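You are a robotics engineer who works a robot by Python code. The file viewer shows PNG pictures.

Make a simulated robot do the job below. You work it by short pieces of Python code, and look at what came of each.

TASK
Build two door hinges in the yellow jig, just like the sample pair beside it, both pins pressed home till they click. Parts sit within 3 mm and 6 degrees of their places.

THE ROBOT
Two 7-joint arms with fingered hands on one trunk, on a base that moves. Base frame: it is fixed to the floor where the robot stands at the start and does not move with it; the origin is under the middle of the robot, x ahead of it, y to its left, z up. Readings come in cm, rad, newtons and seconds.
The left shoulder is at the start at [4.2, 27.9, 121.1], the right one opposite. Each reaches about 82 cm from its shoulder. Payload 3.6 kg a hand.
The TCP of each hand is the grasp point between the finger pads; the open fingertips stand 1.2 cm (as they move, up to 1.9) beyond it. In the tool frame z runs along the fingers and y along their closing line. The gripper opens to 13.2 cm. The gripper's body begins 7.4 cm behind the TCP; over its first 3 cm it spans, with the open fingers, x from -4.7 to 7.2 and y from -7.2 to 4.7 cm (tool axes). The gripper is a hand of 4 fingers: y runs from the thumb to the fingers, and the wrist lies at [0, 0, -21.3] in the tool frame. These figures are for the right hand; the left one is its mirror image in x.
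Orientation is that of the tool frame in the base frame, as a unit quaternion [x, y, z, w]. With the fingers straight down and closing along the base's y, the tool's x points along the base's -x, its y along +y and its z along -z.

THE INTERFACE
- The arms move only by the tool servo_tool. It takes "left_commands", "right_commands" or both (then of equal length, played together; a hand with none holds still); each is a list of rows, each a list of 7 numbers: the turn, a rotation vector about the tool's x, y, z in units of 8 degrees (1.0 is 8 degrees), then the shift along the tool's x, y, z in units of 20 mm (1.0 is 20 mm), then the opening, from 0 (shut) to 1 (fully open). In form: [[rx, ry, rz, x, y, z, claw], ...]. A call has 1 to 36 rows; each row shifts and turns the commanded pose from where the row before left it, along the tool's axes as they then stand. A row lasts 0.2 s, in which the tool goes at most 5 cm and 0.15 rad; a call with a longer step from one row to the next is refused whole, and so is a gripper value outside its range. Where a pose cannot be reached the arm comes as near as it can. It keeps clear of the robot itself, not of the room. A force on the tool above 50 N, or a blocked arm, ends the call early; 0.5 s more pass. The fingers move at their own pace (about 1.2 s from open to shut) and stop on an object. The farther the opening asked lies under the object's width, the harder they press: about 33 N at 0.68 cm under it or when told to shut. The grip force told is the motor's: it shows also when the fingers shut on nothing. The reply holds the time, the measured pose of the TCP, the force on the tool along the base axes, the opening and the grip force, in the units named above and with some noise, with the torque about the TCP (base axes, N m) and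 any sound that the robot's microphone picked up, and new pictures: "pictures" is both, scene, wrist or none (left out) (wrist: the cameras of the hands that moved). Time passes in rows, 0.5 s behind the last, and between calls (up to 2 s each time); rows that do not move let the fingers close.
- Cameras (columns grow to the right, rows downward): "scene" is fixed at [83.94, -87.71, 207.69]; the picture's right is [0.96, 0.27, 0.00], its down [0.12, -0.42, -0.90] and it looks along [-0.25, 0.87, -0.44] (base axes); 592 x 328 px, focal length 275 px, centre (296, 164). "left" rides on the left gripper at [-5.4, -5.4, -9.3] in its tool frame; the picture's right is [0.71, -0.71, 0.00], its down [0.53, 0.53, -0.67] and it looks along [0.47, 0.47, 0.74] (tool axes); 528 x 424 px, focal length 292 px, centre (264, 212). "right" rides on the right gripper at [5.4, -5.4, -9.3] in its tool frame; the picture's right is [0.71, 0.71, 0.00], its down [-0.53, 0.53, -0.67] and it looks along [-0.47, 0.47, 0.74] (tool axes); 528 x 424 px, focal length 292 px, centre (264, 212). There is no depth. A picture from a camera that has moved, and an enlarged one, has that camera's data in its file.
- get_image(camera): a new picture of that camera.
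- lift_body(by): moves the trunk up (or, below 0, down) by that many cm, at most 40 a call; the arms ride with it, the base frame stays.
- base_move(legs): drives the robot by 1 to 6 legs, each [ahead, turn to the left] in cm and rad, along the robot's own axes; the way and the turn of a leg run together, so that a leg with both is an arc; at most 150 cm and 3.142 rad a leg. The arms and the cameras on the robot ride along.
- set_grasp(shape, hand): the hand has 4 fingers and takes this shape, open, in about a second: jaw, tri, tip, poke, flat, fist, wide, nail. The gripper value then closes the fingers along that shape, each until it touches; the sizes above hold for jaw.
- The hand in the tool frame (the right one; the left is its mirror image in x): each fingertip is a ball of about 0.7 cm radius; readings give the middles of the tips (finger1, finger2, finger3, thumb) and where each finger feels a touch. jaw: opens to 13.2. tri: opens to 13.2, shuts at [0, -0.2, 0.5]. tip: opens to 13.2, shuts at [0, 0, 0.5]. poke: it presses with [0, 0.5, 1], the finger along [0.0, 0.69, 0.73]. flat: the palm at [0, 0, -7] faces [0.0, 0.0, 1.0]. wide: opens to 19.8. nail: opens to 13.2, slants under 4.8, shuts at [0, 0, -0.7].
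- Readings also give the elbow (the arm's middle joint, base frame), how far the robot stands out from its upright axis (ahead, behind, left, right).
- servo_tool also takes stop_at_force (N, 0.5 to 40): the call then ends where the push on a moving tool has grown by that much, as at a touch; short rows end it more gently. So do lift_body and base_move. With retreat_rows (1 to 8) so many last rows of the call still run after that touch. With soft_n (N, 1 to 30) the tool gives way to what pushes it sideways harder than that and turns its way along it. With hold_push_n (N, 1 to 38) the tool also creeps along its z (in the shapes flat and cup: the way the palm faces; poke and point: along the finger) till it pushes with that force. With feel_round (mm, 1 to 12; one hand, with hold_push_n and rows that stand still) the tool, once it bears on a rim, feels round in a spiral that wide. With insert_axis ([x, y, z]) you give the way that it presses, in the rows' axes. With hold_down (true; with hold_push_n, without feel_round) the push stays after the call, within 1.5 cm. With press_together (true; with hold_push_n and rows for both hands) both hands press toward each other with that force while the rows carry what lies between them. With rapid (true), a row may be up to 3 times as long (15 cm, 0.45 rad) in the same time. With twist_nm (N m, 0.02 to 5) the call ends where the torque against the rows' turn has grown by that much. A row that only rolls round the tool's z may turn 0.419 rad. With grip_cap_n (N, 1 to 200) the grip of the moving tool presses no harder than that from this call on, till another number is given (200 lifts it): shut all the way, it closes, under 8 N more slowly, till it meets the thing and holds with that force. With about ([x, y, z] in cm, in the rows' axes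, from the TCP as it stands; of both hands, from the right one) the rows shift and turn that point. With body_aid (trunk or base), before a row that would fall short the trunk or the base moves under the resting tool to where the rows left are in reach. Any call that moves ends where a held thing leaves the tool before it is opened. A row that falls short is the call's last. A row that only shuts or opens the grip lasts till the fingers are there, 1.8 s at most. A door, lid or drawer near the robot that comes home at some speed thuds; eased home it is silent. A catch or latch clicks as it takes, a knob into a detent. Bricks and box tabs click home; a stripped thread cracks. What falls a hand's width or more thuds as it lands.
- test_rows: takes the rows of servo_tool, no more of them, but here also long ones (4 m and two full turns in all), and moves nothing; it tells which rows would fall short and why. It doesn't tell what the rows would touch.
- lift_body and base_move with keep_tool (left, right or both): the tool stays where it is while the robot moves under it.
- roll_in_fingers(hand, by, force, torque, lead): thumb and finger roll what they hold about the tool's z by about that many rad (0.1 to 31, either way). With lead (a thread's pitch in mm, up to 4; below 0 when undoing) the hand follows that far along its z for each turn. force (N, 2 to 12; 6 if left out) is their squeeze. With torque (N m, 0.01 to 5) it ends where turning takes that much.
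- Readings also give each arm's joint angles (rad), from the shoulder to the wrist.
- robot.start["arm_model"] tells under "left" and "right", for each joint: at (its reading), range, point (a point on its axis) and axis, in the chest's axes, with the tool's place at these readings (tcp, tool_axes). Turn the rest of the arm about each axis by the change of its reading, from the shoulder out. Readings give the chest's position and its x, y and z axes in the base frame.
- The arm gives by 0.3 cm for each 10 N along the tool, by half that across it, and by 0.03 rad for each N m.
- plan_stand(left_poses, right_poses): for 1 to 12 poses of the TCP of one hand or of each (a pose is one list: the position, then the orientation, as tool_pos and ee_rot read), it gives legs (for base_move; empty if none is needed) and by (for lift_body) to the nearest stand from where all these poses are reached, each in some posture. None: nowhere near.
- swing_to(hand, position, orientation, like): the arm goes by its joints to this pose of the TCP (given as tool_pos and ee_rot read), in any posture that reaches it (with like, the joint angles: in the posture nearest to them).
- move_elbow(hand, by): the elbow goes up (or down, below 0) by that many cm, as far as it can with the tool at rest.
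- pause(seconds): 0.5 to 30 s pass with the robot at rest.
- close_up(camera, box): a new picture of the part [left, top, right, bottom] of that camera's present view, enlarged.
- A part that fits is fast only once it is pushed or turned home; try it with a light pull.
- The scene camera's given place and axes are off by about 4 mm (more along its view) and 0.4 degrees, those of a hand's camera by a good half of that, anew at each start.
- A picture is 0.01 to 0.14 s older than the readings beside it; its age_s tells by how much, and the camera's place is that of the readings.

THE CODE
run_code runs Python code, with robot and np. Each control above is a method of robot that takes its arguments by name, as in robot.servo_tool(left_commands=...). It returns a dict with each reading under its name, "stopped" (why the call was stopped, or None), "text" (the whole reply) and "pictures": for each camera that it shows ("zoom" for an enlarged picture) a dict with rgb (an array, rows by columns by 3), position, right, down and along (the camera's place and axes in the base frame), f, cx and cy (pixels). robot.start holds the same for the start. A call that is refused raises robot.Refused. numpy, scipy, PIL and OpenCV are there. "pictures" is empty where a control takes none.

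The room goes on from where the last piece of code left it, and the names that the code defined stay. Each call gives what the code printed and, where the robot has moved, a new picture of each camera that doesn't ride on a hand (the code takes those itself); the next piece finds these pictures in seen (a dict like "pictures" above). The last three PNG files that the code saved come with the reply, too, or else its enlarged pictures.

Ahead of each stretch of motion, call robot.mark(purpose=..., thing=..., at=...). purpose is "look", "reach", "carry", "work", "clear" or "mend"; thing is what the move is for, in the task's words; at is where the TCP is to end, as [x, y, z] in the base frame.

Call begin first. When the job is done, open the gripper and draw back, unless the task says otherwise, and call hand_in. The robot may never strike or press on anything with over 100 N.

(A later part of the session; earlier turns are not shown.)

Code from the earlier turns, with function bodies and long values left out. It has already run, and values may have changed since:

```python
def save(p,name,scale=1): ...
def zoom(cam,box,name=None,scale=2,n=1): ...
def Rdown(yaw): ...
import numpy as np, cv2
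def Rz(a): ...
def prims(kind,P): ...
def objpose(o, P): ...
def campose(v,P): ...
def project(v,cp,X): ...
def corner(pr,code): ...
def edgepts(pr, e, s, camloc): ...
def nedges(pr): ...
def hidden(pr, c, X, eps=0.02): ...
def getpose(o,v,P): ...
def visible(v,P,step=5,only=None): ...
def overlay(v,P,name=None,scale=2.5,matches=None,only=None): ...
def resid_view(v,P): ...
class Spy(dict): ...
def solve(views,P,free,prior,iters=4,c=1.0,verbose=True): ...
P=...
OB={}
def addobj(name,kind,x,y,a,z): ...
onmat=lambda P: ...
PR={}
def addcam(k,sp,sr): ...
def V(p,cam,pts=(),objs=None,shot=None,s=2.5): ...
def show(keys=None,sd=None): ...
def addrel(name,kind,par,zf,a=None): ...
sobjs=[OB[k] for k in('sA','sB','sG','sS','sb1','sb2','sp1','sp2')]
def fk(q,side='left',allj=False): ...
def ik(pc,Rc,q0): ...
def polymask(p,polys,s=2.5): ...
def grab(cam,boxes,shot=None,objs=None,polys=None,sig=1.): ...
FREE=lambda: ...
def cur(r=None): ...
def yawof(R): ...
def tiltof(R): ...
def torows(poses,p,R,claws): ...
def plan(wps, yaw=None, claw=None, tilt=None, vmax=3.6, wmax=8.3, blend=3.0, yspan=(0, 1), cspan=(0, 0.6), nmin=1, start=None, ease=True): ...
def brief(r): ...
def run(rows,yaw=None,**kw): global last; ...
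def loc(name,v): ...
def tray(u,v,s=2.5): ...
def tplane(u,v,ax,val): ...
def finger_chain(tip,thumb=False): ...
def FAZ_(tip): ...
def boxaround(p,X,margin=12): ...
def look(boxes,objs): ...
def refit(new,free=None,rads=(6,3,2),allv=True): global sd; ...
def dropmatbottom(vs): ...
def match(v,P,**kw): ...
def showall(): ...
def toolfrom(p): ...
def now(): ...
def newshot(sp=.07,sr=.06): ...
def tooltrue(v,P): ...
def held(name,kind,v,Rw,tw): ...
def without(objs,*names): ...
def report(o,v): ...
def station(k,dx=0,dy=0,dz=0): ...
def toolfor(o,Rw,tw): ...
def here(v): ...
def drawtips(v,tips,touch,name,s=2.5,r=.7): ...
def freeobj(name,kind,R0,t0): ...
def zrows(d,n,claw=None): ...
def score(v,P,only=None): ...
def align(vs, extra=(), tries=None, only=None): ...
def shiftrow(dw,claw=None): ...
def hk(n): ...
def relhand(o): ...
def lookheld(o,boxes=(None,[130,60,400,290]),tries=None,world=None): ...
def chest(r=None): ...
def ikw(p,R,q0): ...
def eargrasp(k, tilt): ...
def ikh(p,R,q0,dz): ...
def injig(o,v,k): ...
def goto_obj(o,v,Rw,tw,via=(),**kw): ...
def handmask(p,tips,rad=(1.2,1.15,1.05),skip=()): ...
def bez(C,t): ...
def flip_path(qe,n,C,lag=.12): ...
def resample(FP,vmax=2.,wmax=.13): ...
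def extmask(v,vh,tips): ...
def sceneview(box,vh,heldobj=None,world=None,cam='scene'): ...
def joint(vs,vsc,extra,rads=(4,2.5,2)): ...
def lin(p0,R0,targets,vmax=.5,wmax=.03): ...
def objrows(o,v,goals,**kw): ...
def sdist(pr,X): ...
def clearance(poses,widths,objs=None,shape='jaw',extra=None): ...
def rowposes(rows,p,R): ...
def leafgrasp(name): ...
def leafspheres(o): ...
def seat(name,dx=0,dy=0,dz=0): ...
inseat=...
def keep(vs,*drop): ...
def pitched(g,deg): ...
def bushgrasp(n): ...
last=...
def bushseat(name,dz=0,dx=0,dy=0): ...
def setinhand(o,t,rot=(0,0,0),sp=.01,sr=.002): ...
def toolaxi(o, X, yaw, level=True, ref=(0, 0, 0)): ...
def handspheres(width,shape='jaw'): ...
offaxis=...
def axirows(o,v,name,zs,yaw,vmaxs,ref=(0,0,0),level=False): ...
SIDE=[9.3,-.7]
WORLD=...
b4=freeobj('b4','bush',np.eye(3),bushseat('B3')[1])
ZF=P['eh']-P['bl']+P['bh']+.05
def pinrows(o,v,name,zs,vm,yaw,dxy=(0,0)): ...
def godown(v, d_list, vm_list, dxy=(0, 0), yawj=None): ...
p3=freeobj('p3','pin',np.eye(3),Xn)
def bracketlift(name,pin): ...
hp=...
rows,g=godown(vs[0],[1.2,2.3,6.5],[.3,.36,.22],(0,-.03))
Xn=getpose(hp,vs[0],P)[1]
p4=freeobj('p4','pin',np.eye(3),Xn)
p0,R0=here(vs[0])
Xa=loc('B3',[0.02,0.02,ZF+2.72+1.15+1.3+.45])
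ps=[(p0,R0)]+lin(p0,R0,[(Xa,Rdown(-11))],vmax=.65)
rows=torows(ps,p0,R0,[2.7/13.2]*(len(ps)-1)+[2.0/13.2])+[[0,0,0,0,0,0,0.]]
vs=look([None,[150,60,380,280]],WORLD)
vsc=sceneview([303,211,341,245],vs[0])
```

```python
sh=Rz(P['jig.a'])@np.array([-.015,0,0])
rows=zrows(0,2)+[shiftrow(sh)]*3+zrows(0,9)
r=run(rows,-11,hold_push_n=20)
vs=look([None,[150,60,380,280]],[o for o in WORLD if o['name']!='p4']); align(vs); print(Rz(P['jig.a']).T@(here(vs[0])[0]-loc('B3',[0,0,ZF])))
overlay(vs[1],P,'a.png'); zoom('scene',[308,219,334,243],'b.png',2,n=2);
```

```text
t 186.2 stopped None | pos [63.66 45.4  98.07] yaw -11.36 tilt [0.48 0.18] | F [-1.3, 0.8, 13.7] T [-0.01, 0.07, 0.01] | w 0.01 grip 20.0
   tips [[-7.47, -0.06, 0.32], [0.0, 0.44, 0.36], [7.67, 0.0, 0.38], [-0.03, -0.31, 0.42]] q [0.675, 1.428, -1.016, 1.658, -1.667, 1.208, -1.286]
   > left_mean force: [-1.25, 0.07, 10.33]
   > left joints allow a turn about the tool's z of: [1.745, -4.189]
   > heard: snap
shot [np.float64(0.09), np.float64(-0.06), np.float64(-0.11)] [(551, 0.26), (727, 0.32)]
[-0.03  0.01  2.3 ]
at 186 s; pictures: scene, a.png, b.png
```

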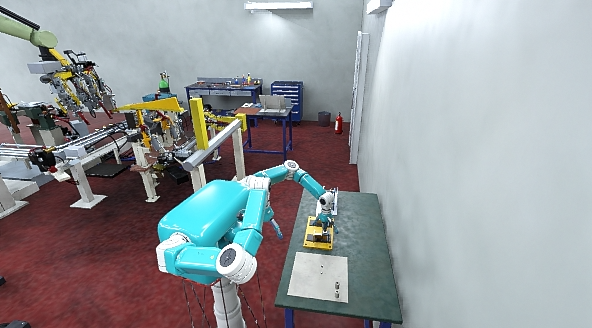

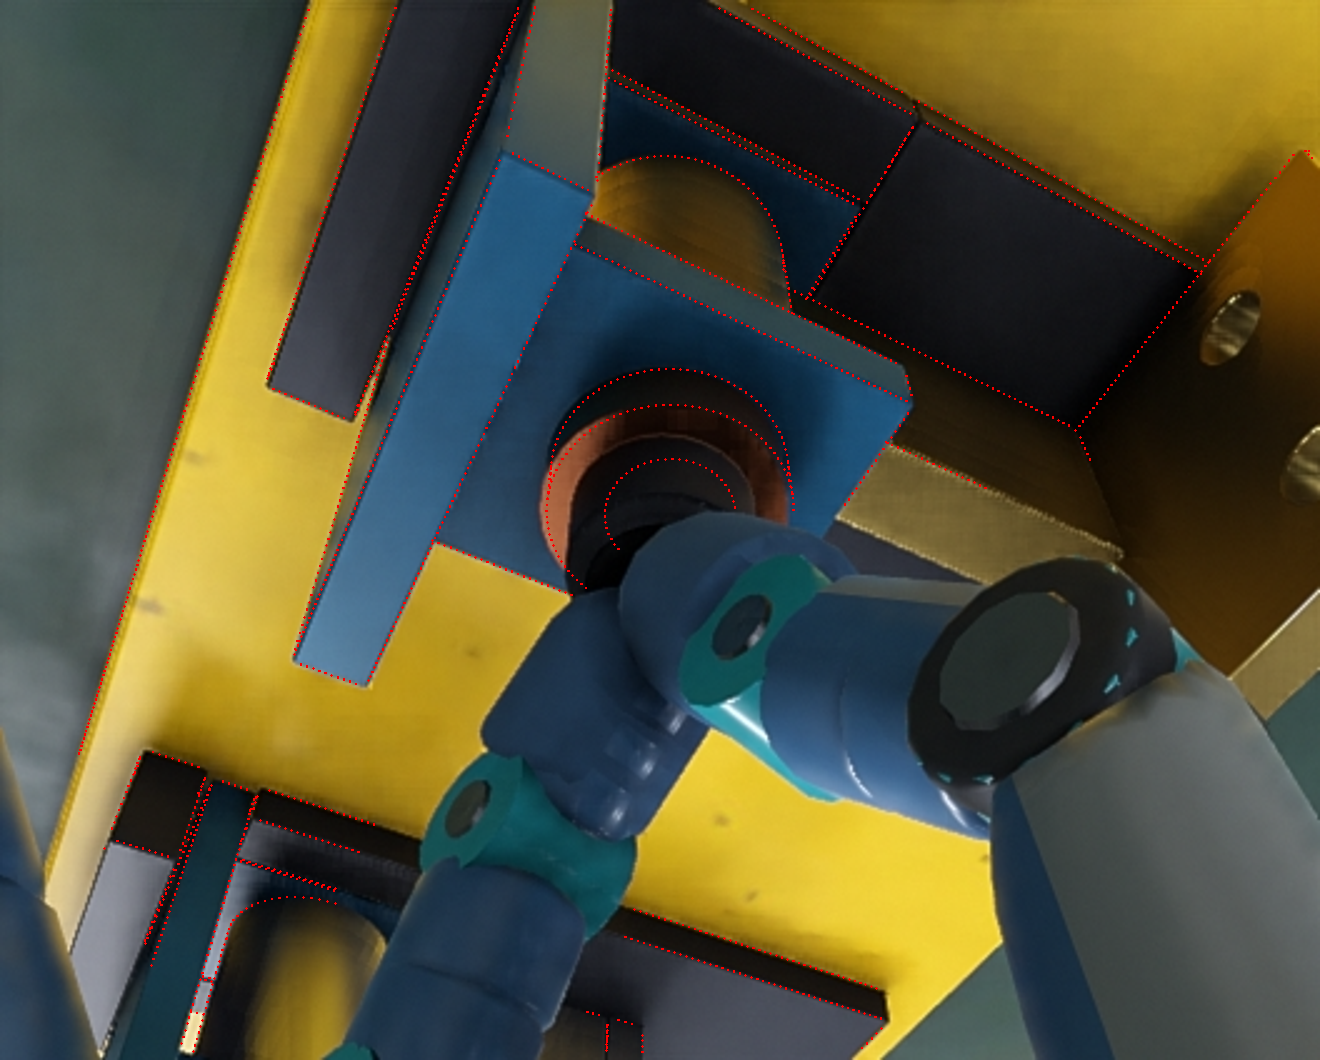

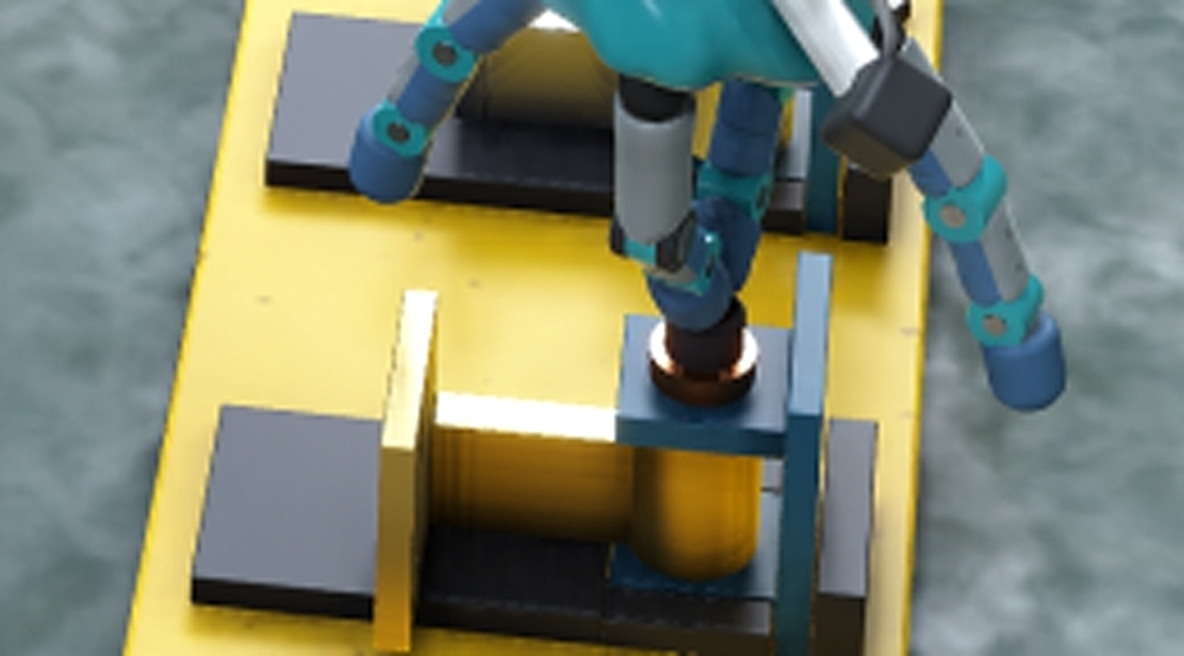

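```python
P['p4.0'],P['p4.1'],P['p4.2']=loc('B3',[.04,0.01,ZF-.06]); P['p4.3']=P['p4.4']=0.
p0,R0=here(vs[0]); p0=p0-[0,0,.62]   # the commanded pose lies under the measured one by the arm's give
Xu=loc('B3',[.02,.06,ZF+2.65]); Xg=loc('B3',[.02,.06,ZF+1.36])
rows=torows([((p0+Xu)/2,R0),(Xu,R0),(Xu,R0),((Xu+Xg)/2,R0),(Xg,R0)],p0,R0,[0,0,2.7/13.2,2.7/13.2,2.7/13.2])
robot.mark(purpose='work',thing='second pin',at=[float(x) for x in Xg])
r=run(rows,-11,grip_cap_n=8)
vs=look([None,[150,60,380,280]],WORLD)
for i in range(3): PR['p4.%d'%i]=(P['p4.%d'%i],.1)
PR['p4.3']=PR['p4.4']=(0,.005)
align(vs,hk('p4')+['G3.x','G3.y','G3.a']); d=Rz(P['jig.a']).T@(here(vs[0])[0]-loc('B3',[0,0,ZF])); print(d); dp=offaxis(p4,vs[0],'B3',ZF); inseat(OB['G3'],vs[0],'B3')
overlay(vs[1],P,'a.png')
if np.hypot(*(d-dp)[:2])<.17 and 1.15<d[2]<1.5:
    r=run([[0,0,0,0,0,0,0.]],-11,grip_cap_n=8)
    assert .9<last['left_gripper_width']<1.6
    im0=zoom('left',[200,110,340,250],'b.png',2,n=2)
    r=run(zrows(-.27,3)+zrows(0,2),-11,stop_at_force=4)
    im1=zoom('left',[200,110,340,250],'c.png',2,n=2)
```

```text
t 188.1 stopped None | pos [63.57 45.29 97.23] yaw -11.25 tilt [0.4  0.54] | F [-0.2, 0.0, -0.3] T [-0.02, -0.01, -0.03] | w 2.71 grip 0.0
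   tips [[-9.17, -0.03, -0.47], [-0.02, 1.95, 0.56], [9.18, 0.02, -0.51], [0.01, -1.98, 0.58]] q [0.667, 1.414, -1.021, 1.646, -1.676, 1.197, -1.286]
   > left joints allow a turn about the tool's z of: [1.745, -4.189]
shot [np.float64(0.1), np.float64(0.02), np.float64(0.04)] [(583, 0.25), (784, 0.28)]
[-0.02  0.03  1.36]
p4 off axis of B3 [ 0.08 -0.03  0.08] lean [-0.08 -0.06]
G3 off seat in B3 [-0.    0.03  0.06] yaw -0.21 tilt [0. 0.]
t 189.6 stopped None | pos [63.53 45.27 97.23] yaw -11.36 tilt [0.4  0.54] | F [-0.7, 0.3, -0.9] T [0.0, 0.02, 0.03] | w 1.29 grip 7.6
   tips [[-8.76, 0.01, -0.18], [0.05, 1.27, 0.49], [8.64, 0.07, -0.2], [0.06, -1.32, 0.42]] q [0.667, 1.414, -1.021, 1.646, -1.677, 1.197, -1.286]
   > left_mean force: [-0.28, -0.38, 0.13]
   > left_touch: [-, [-0.04, 0.92, 0.49], -, [-0.07, -0.97, 0.48]]
   > left joints allow a turn about the tool's z of: [1.745, -4.189]
t 190.8 stopped None | pos [63.66 45.39 97.28] yaw -11.36 tilt [0.4  0.54] | F [-1.0, -0.4, -3.6] T [-0.02, 0.0, -0.03] | w 1.27 grip 8.0
   tips [[-8.28, 0.01, 0.08], [0.05, 1.27, 0.49], [7.6, -0.03, 0.44], [0.06, -1.32, 0.42]] q [0.667, 1.417, -1.021, 1.649, -1.676, 1.199, -1.286]
   > left_mean force: [0.09, -0.17, -3.63]
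   > left_touch: [-, [-0.09, 0.9, 0.47], -, [-0.09, -0.88, 0.56]]
   > left joints allow a turn about the tool's z of: [1.745, -4.189]
at 191 s; pictures: scene, a.png, b.png, c.png
```

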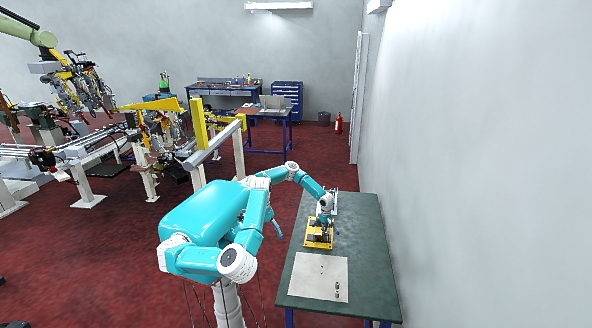

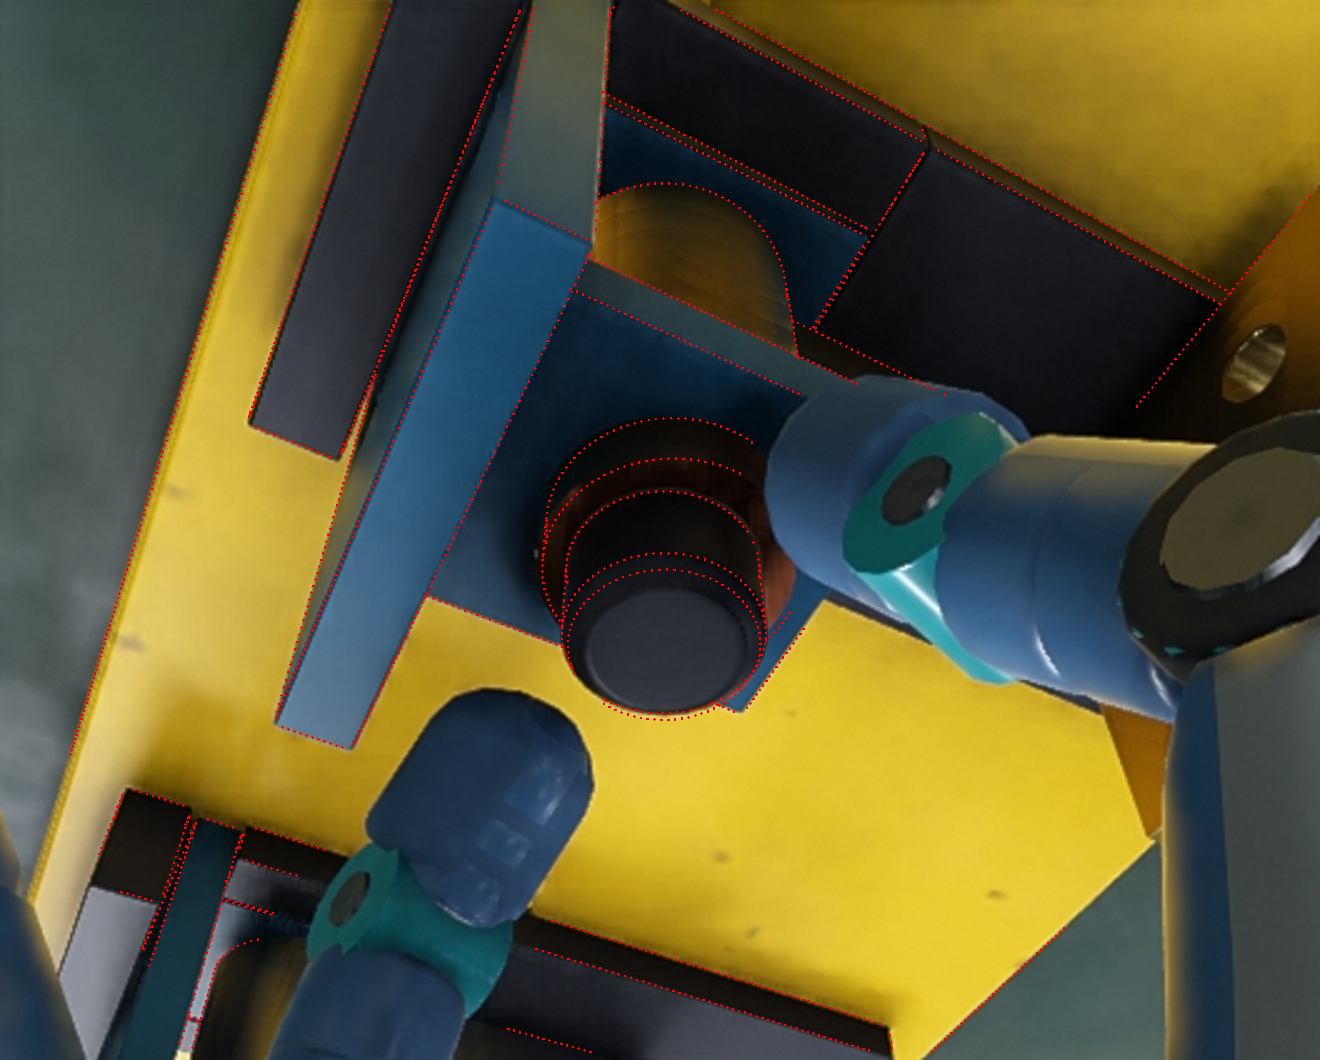

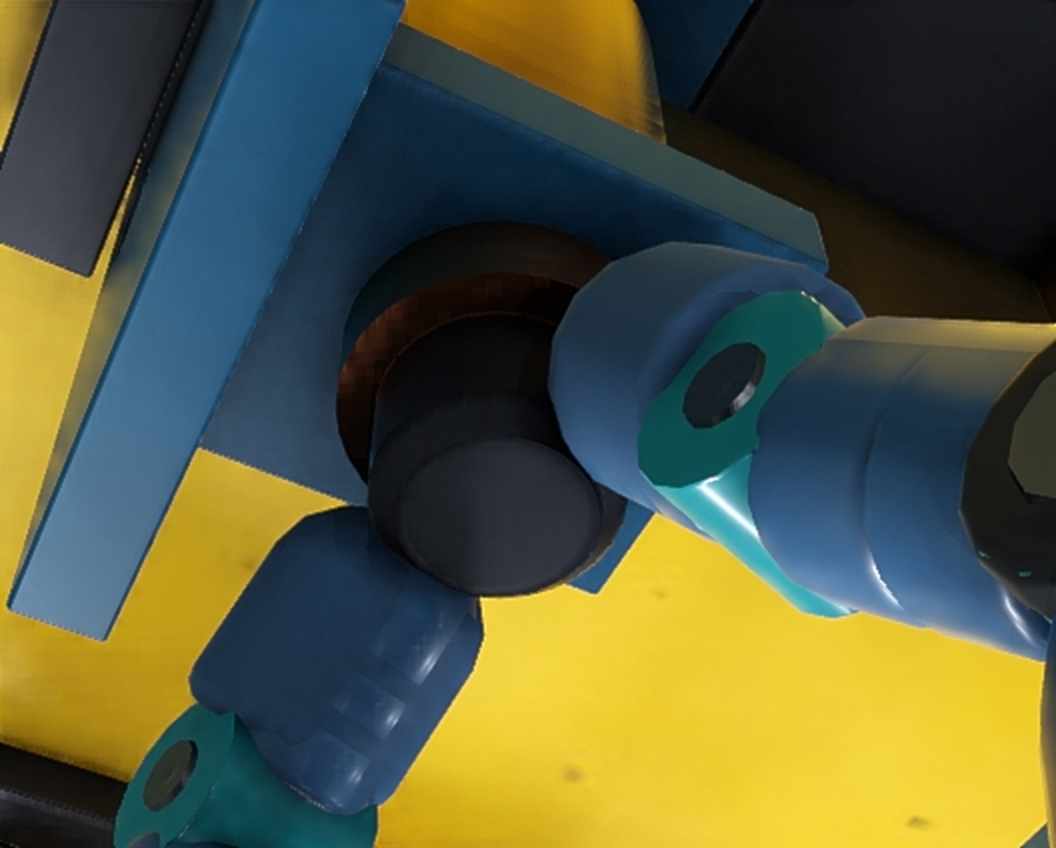

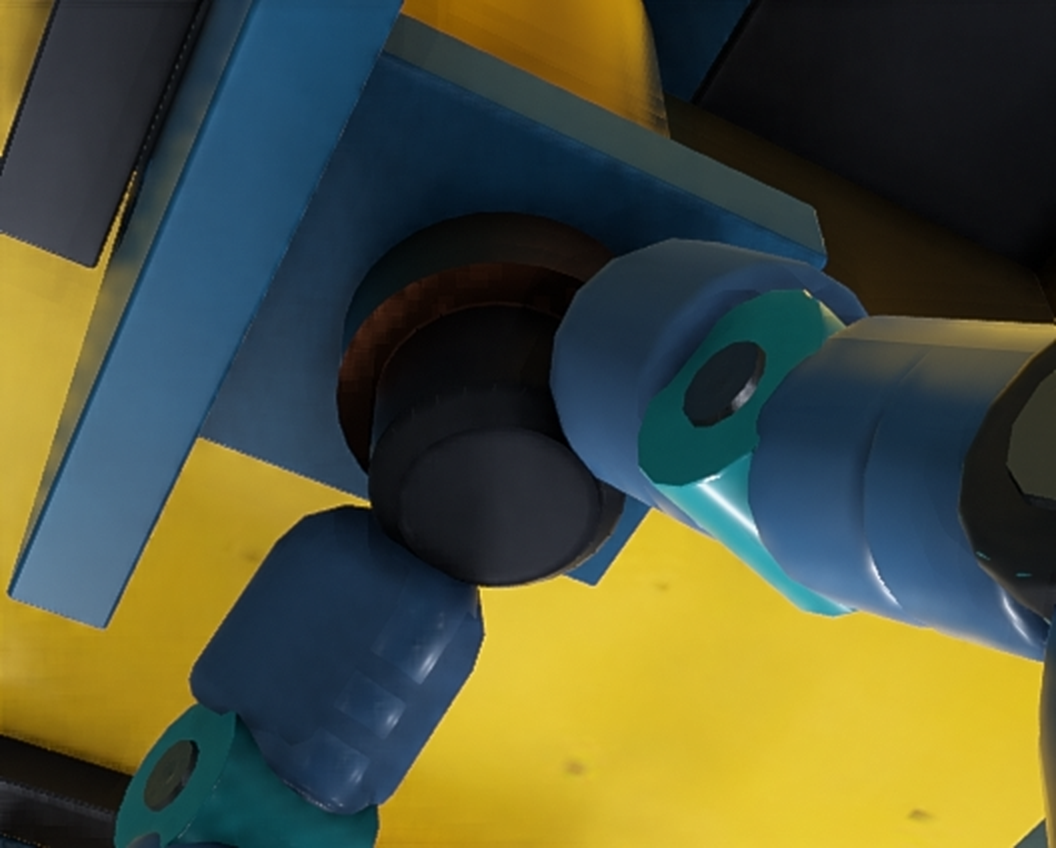

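```python
p0,R0=cur(); Xe=np.array([54.,40.,116.])
robot.mark(purpose='clear',thing='second pin',at=[float(x) for x in Xe])
r=run([[0,0,0,0,0,0,3.0/13.2]],-11)
assert all(x is None or x=='-' or (hasattr(x,'__len__') and len(x)==0) for x in (last.get('left_touch') or [])), last.get('left_touch')
p0,R0=cur()
rows,y=plan([p0+[0,0,9],Xe],yaw=-11,claw=1.,cspan=(.25,.9),blend=[4])
ps=rowposes(rows,p0,R0); SIDE[:]=[9.5,-.9]; c=clearance(ps,[r_[6]*13.2 for r_ in rows],shape='tip'); print(c,len(rows))
t=robot.test_rows(left_commands=rows); print(t['text']); assert 'every row is in reach' in t['text']
r=run(rows,y)
save(robot.get_image(camera='left')['pictures']['left'],'a.png',2)
zoom('scene',[295,200,345,252],'b.png',2,n=3); zoom('scene',[300,180,350,220],'c.png',2,n=3);
```

```text
t 192.3 stopped None | pos [63.6  45.45 97.48] yaw -11.25 tilt [0.39 0.42] | F [-1.0, 0.2, 1.0] T [0.01, 0.02, -0.02] | w 2.89 grip 0.0
   tips [[-9.46, -0.05, -0.9], [0.04, 2.17, 0.47], [9.63, 0.02, -0.94], [-0.05, -2.19, 0.52]] q [0.668, 1.419, -1.019, 1.651, -1.674, 1.201, -1.286]
   > left_mean force: [-0.32, 0.17, -1.3]
   > left joints allow a turn about the tool's z of: [1.745, -4.189]
{'B3': (1.49, 0), 'G3': (3.34, 0), 'b4': (1.71, 0), 'p4': (1.07, 0)} 9
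every row is in reach
left fingertips at the last pose, as now bent (base frame): [[63.3, 38.2, 116.8], [54.4, 42.2, 115.4], [44.6, 41.9, 116.8], [53.6, 37.9, 115.4]]
t 194.8 stopped None | pos [ 54.    40.01 115.89] yaw -10.90 tilt [0.01 0.11] | F [-0.9, -0.5, -0.6] T [0.0, -0.03, 0.01] | w 13.2 grip 0.1
   tips [[-9.52, 0.0, -0.77], [0.06, 7.29, 0.57], [9.58, 0.0, -0.95], [-0.04, -7.36, 0.44]] q [0.789, 1.883, -0.808, 2.218, -1.332, 1.372, -1.052]
   > left joints allow a turn about the tool's z of: [1.92, -4.014]
at 195 s; pictures: scene, a.png, b.png, c.png
```

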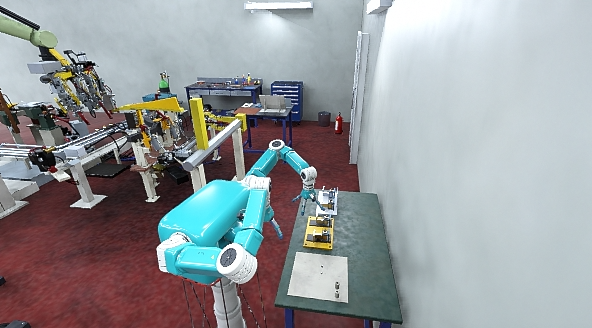

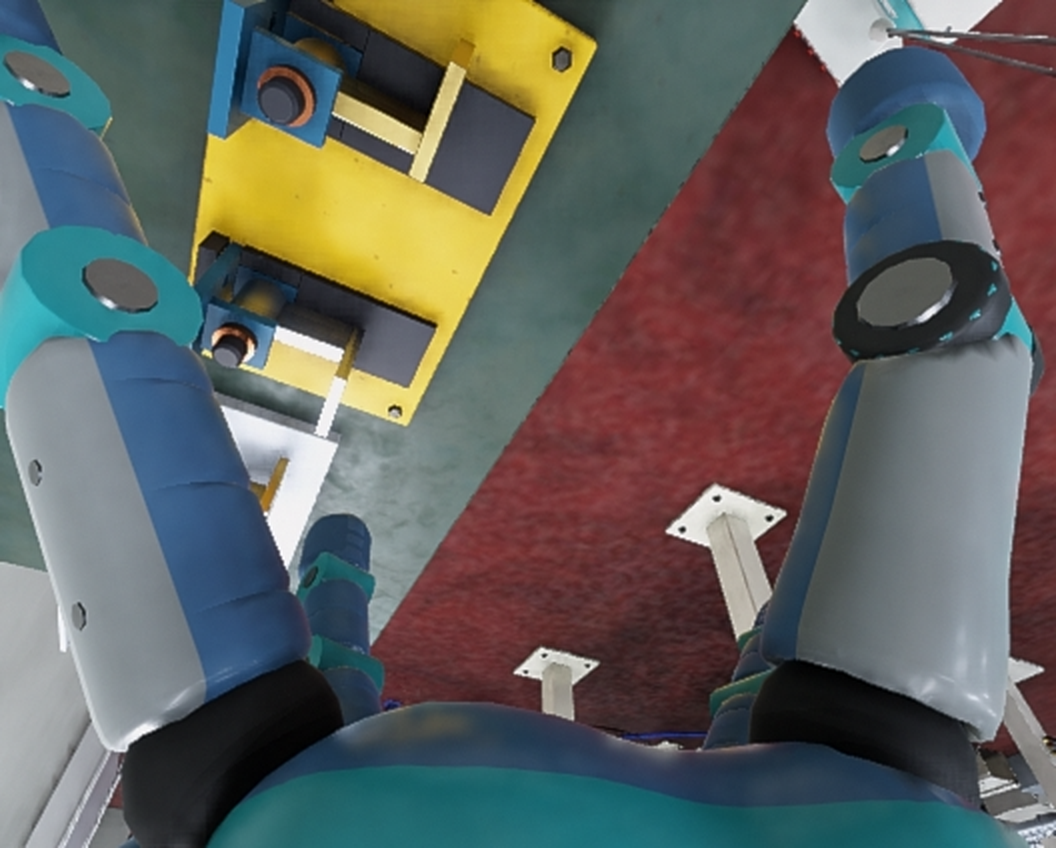

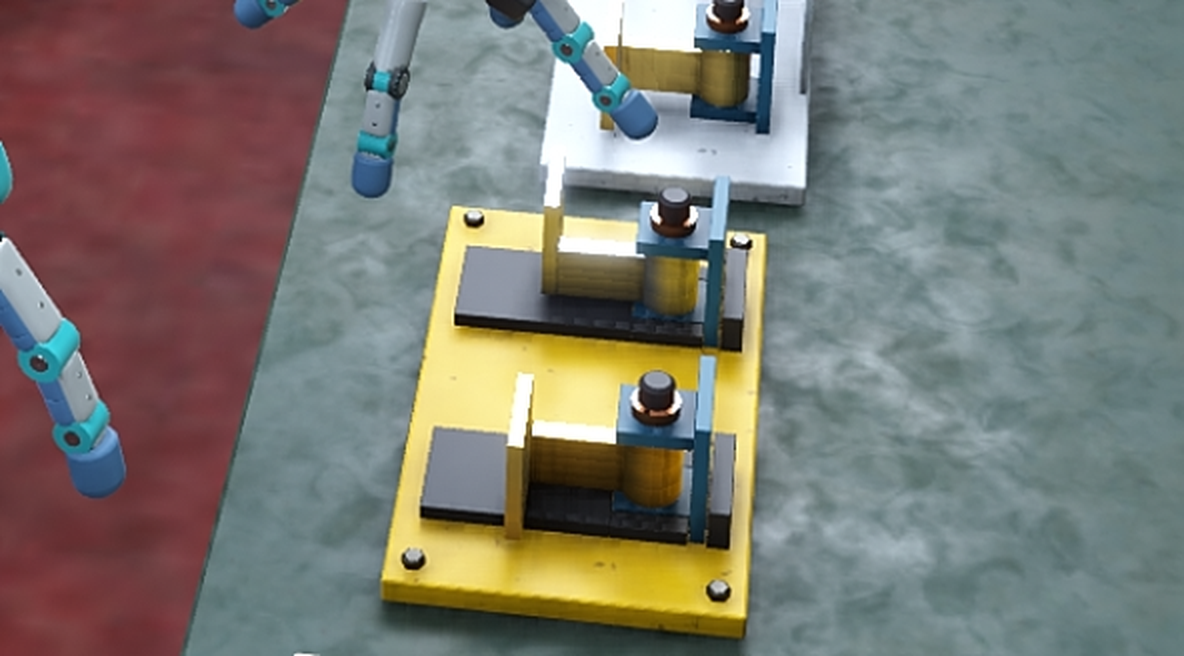

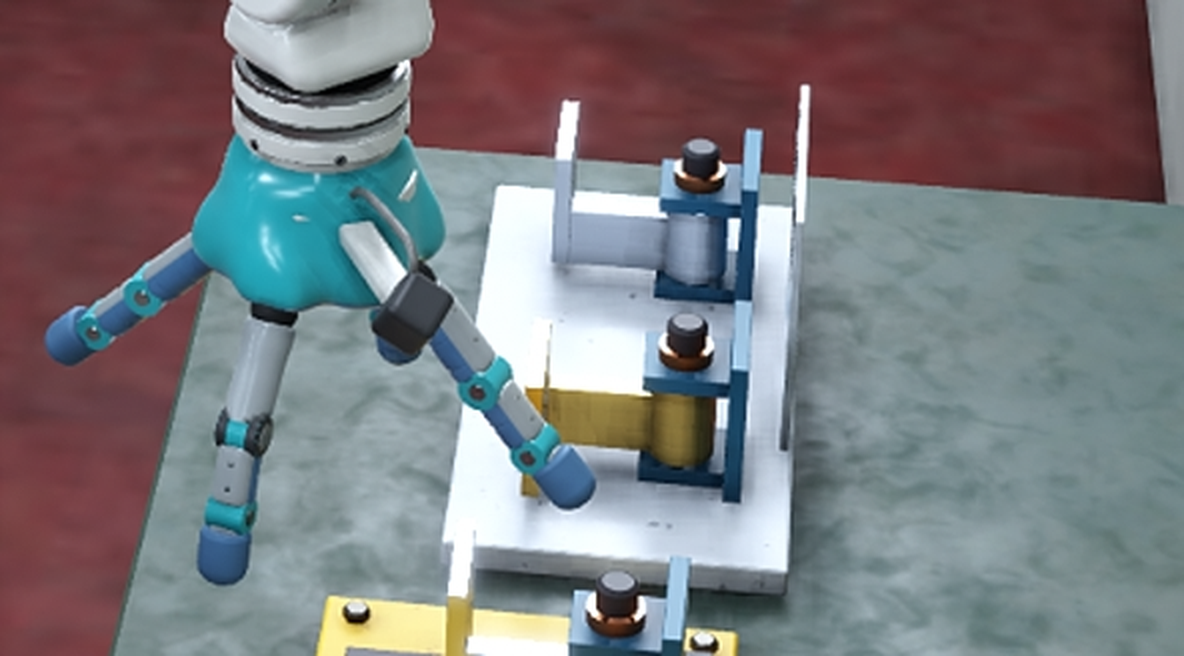

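```python
vs=look([None,[90,0,300,120],[90,105,240,225]],WORLD); align(vs)
vsc=sceneview([300,208,345,250],vs[0])
ks=[n+'.'+k for n in('A3','B3','S3','G3') for k in 'xya']
for n in('p3','p4','b3','b4'):
    for i in range(3): PR[n+'.%d'%i]=(P[n+'.%d'%i],.15)
    ks+=[n+'.%d'%i for i in range(3)]
joint(vs,vsc,ks,rads=(4,2.5,2))
for n in('A3','B3'):
    R,t=getpose(OB[n],None,P); print(n,t,'yaw vs jig %.2f'%np.degrees(P[n+'.a']-P['jig.a']))
print([station(k) for k in (1,2)] if True else '')
inseat(OB['S3'],vs[0],'A3'); inseat(OB['G3'],vs[0],'B3')
offaxis(OB['b3'],vs[0],'A3',P['eh']-P['bl']); offaxis(b4,vs[0],'B3',P['eh']-P['bl']); offaxis(p3,vs[0],'A3',ZF); offaxis(p4,vs[0],'B3',ZF)
for o in sobjs:
    R,t=getpose(o,None,P); print(o['name'],o['kind'],t,'yaw %.1f'%np.degrees(np.arctan2(R[1,0],R[0,0])))
overlay(vs[1],P,'a.png'); overlay(vs[2],P,'b.png'); overlay(vsc,P,'c.png')
```

```text
shot [np.float64(0.14), np.float64(-0.04), np.float64(0.04)] [(481, 0.23), (1039, 0.3), (749, 0.32)]
[(478, 0.21), (1044, 0.23), (759, 0.25), (1164, 0.27)]
A3 [61.91 60.17 89.58] yaw vs jig -0.72
B3 [63.73 45.33 89.58] yaw vs jig 0.22
[(array([[ 0.99, -0.12,  0.  ],
       [ 0.12,  0.99,  0.  ],
       [ 0.  ,  0.  ,  1.  ]]), array([63.74, 45.3 , 89.58])), (array([[ 0.99, -0.12,  0.  ],
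       [ 0.12,  0.99,  0.  ],
       [ 0.  ,  0.  ,  1.  ]]), array([61.93, 60.17, 89.58]))]
S3 off seat in A3 [ 0.03 -0.04  0.06] yaw 0.57 tilt [0. 0.]
G3 off seat in B3 [-0.    0.02  0.06] yaw -0.01 tilt [0. 0.]
b3 off axis of A3 [ 0.03 -0.03  0.03] lean [ 0.39 -0.06]
b4 off axis of B3 [0.03 0.   0.04] lean [ 0.39 -0.88]
p3 off axis of A3 [ 0.02  0.01 -0.07] lean [-0.06 -0.07]
p4 off axis of B3 [ 0.05 -0.02  0.06] lean [-0.08 -0.06]
sA br [61.1  80.28 89.1 ] yaw 7.8
sB br [59.21 95.22 89.1 ] yaw 7.4
sG gold [61.1  80.28 89.93] yaw 6.3
sS silver [59.21 95.22 89.93] yaw 8.4
sb1 bush [61.1  80.28 93.91] yaw 7.8
sb2 bush [59.21 95.22 93.91] yaw 7.4
sp1 pin [61.1  80.28 95.02] yaw 7.8
sp2 pin [59.21 95.22 95.02] yaw 7.4
at 195 s; pictures: a.png, b.png, c.png
```

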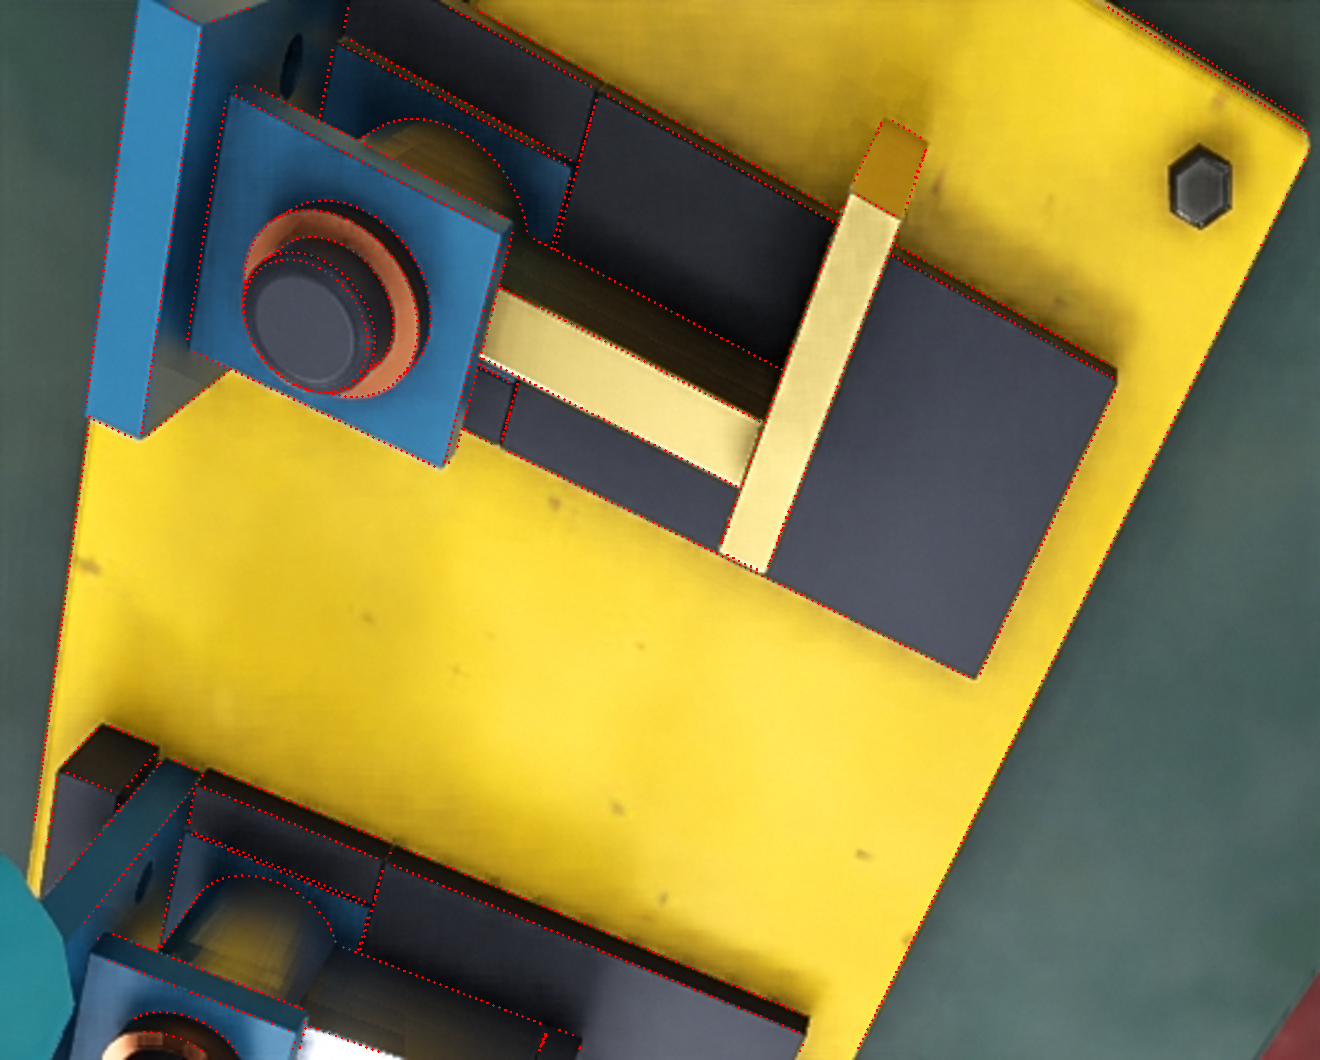

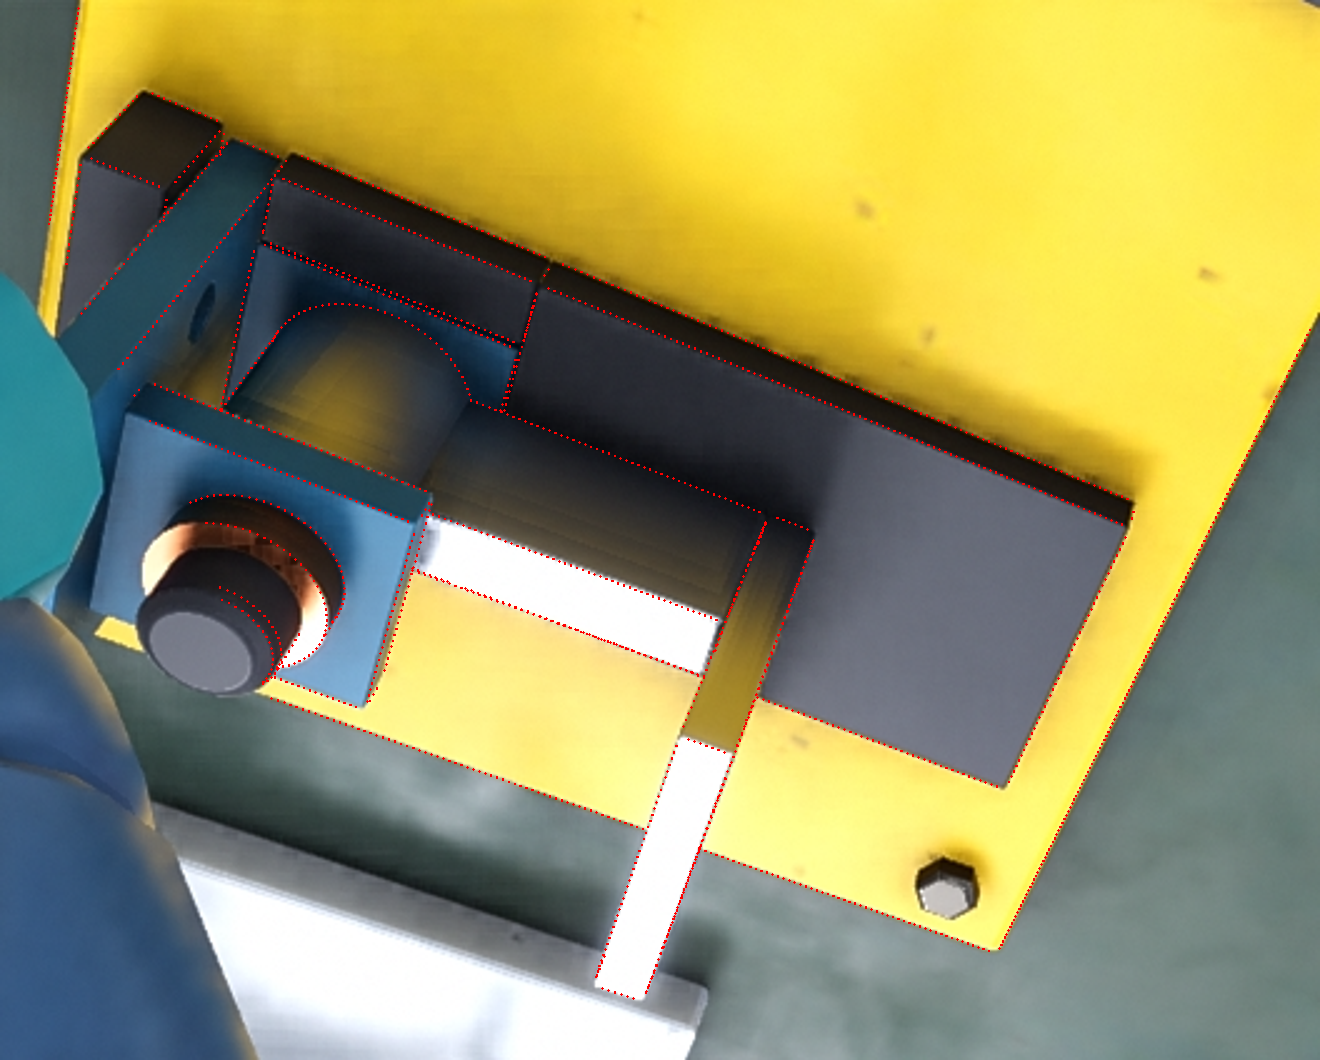

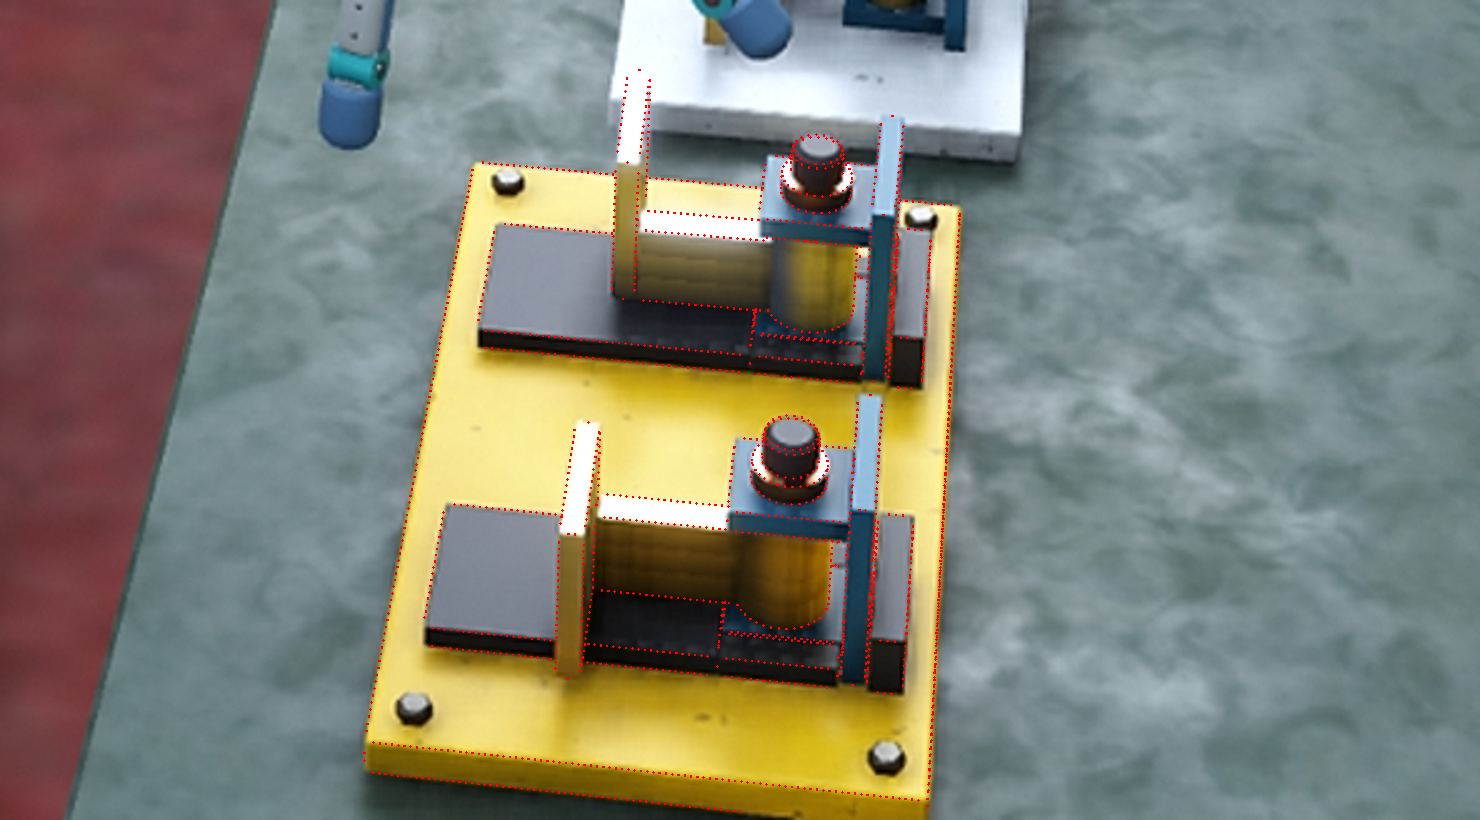

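```python
P['spz']=ZF-.02
v=grab('scene',[[312,186,342,222]],vsc['shot'],WORLD+sobjs)[0]
overlay(v,P,'a.png'); zoom('scene',[314,188,340,222],'b.png',2,n=4); zoom('scene',[280,245,360,310],'c.png',2,n=2);
```

```text
at 195 s; pictures: a.png, b.png, c.png
```

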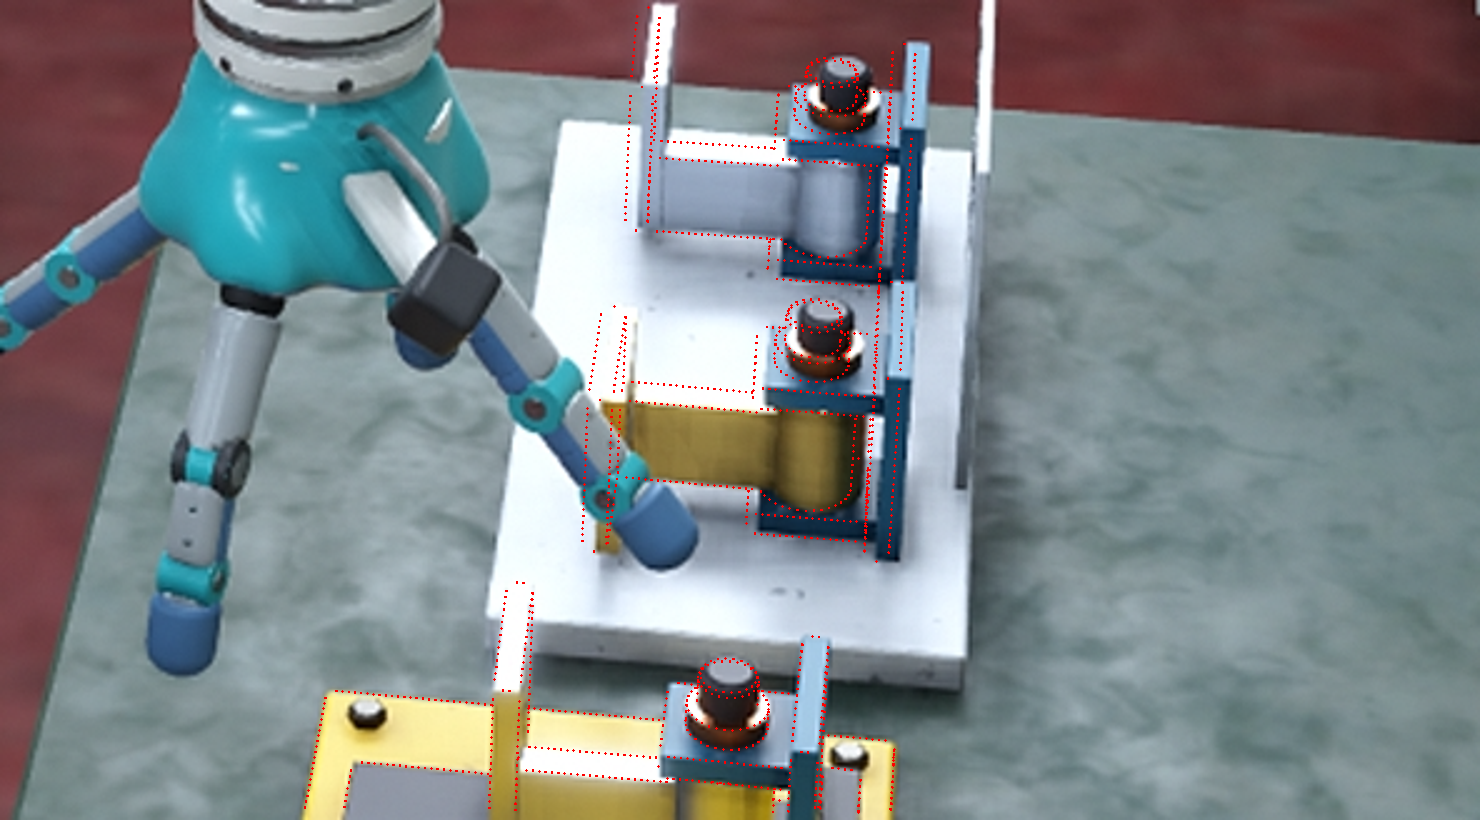

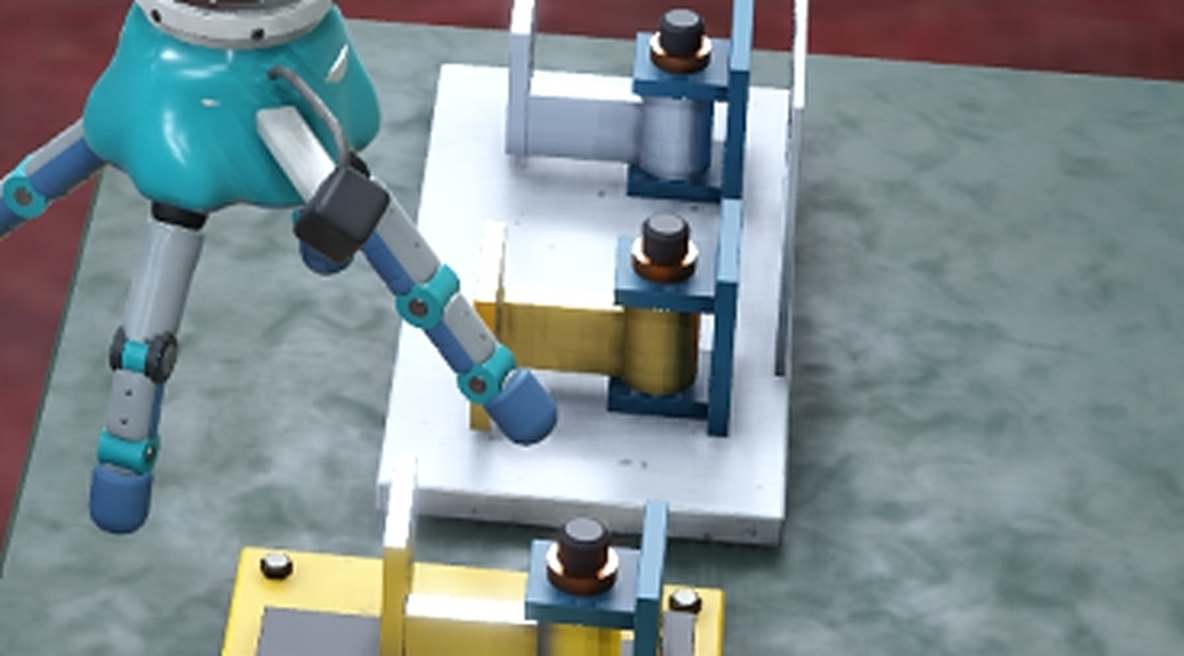

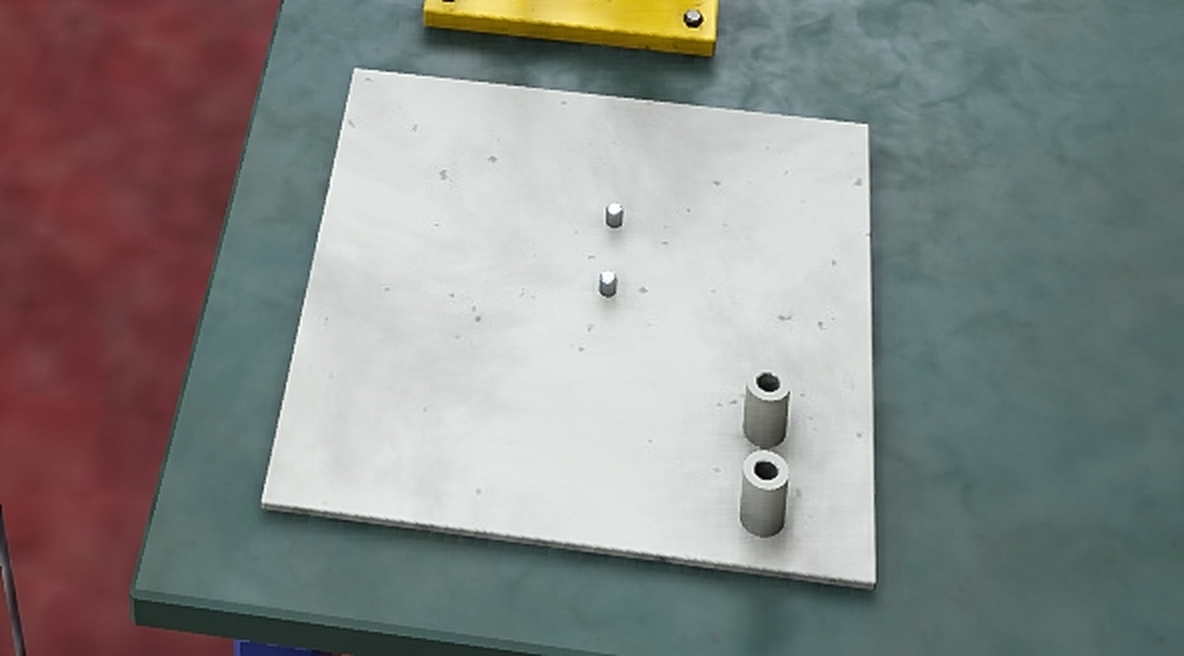

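Request:
hand_in()

```text
Handed in.
```

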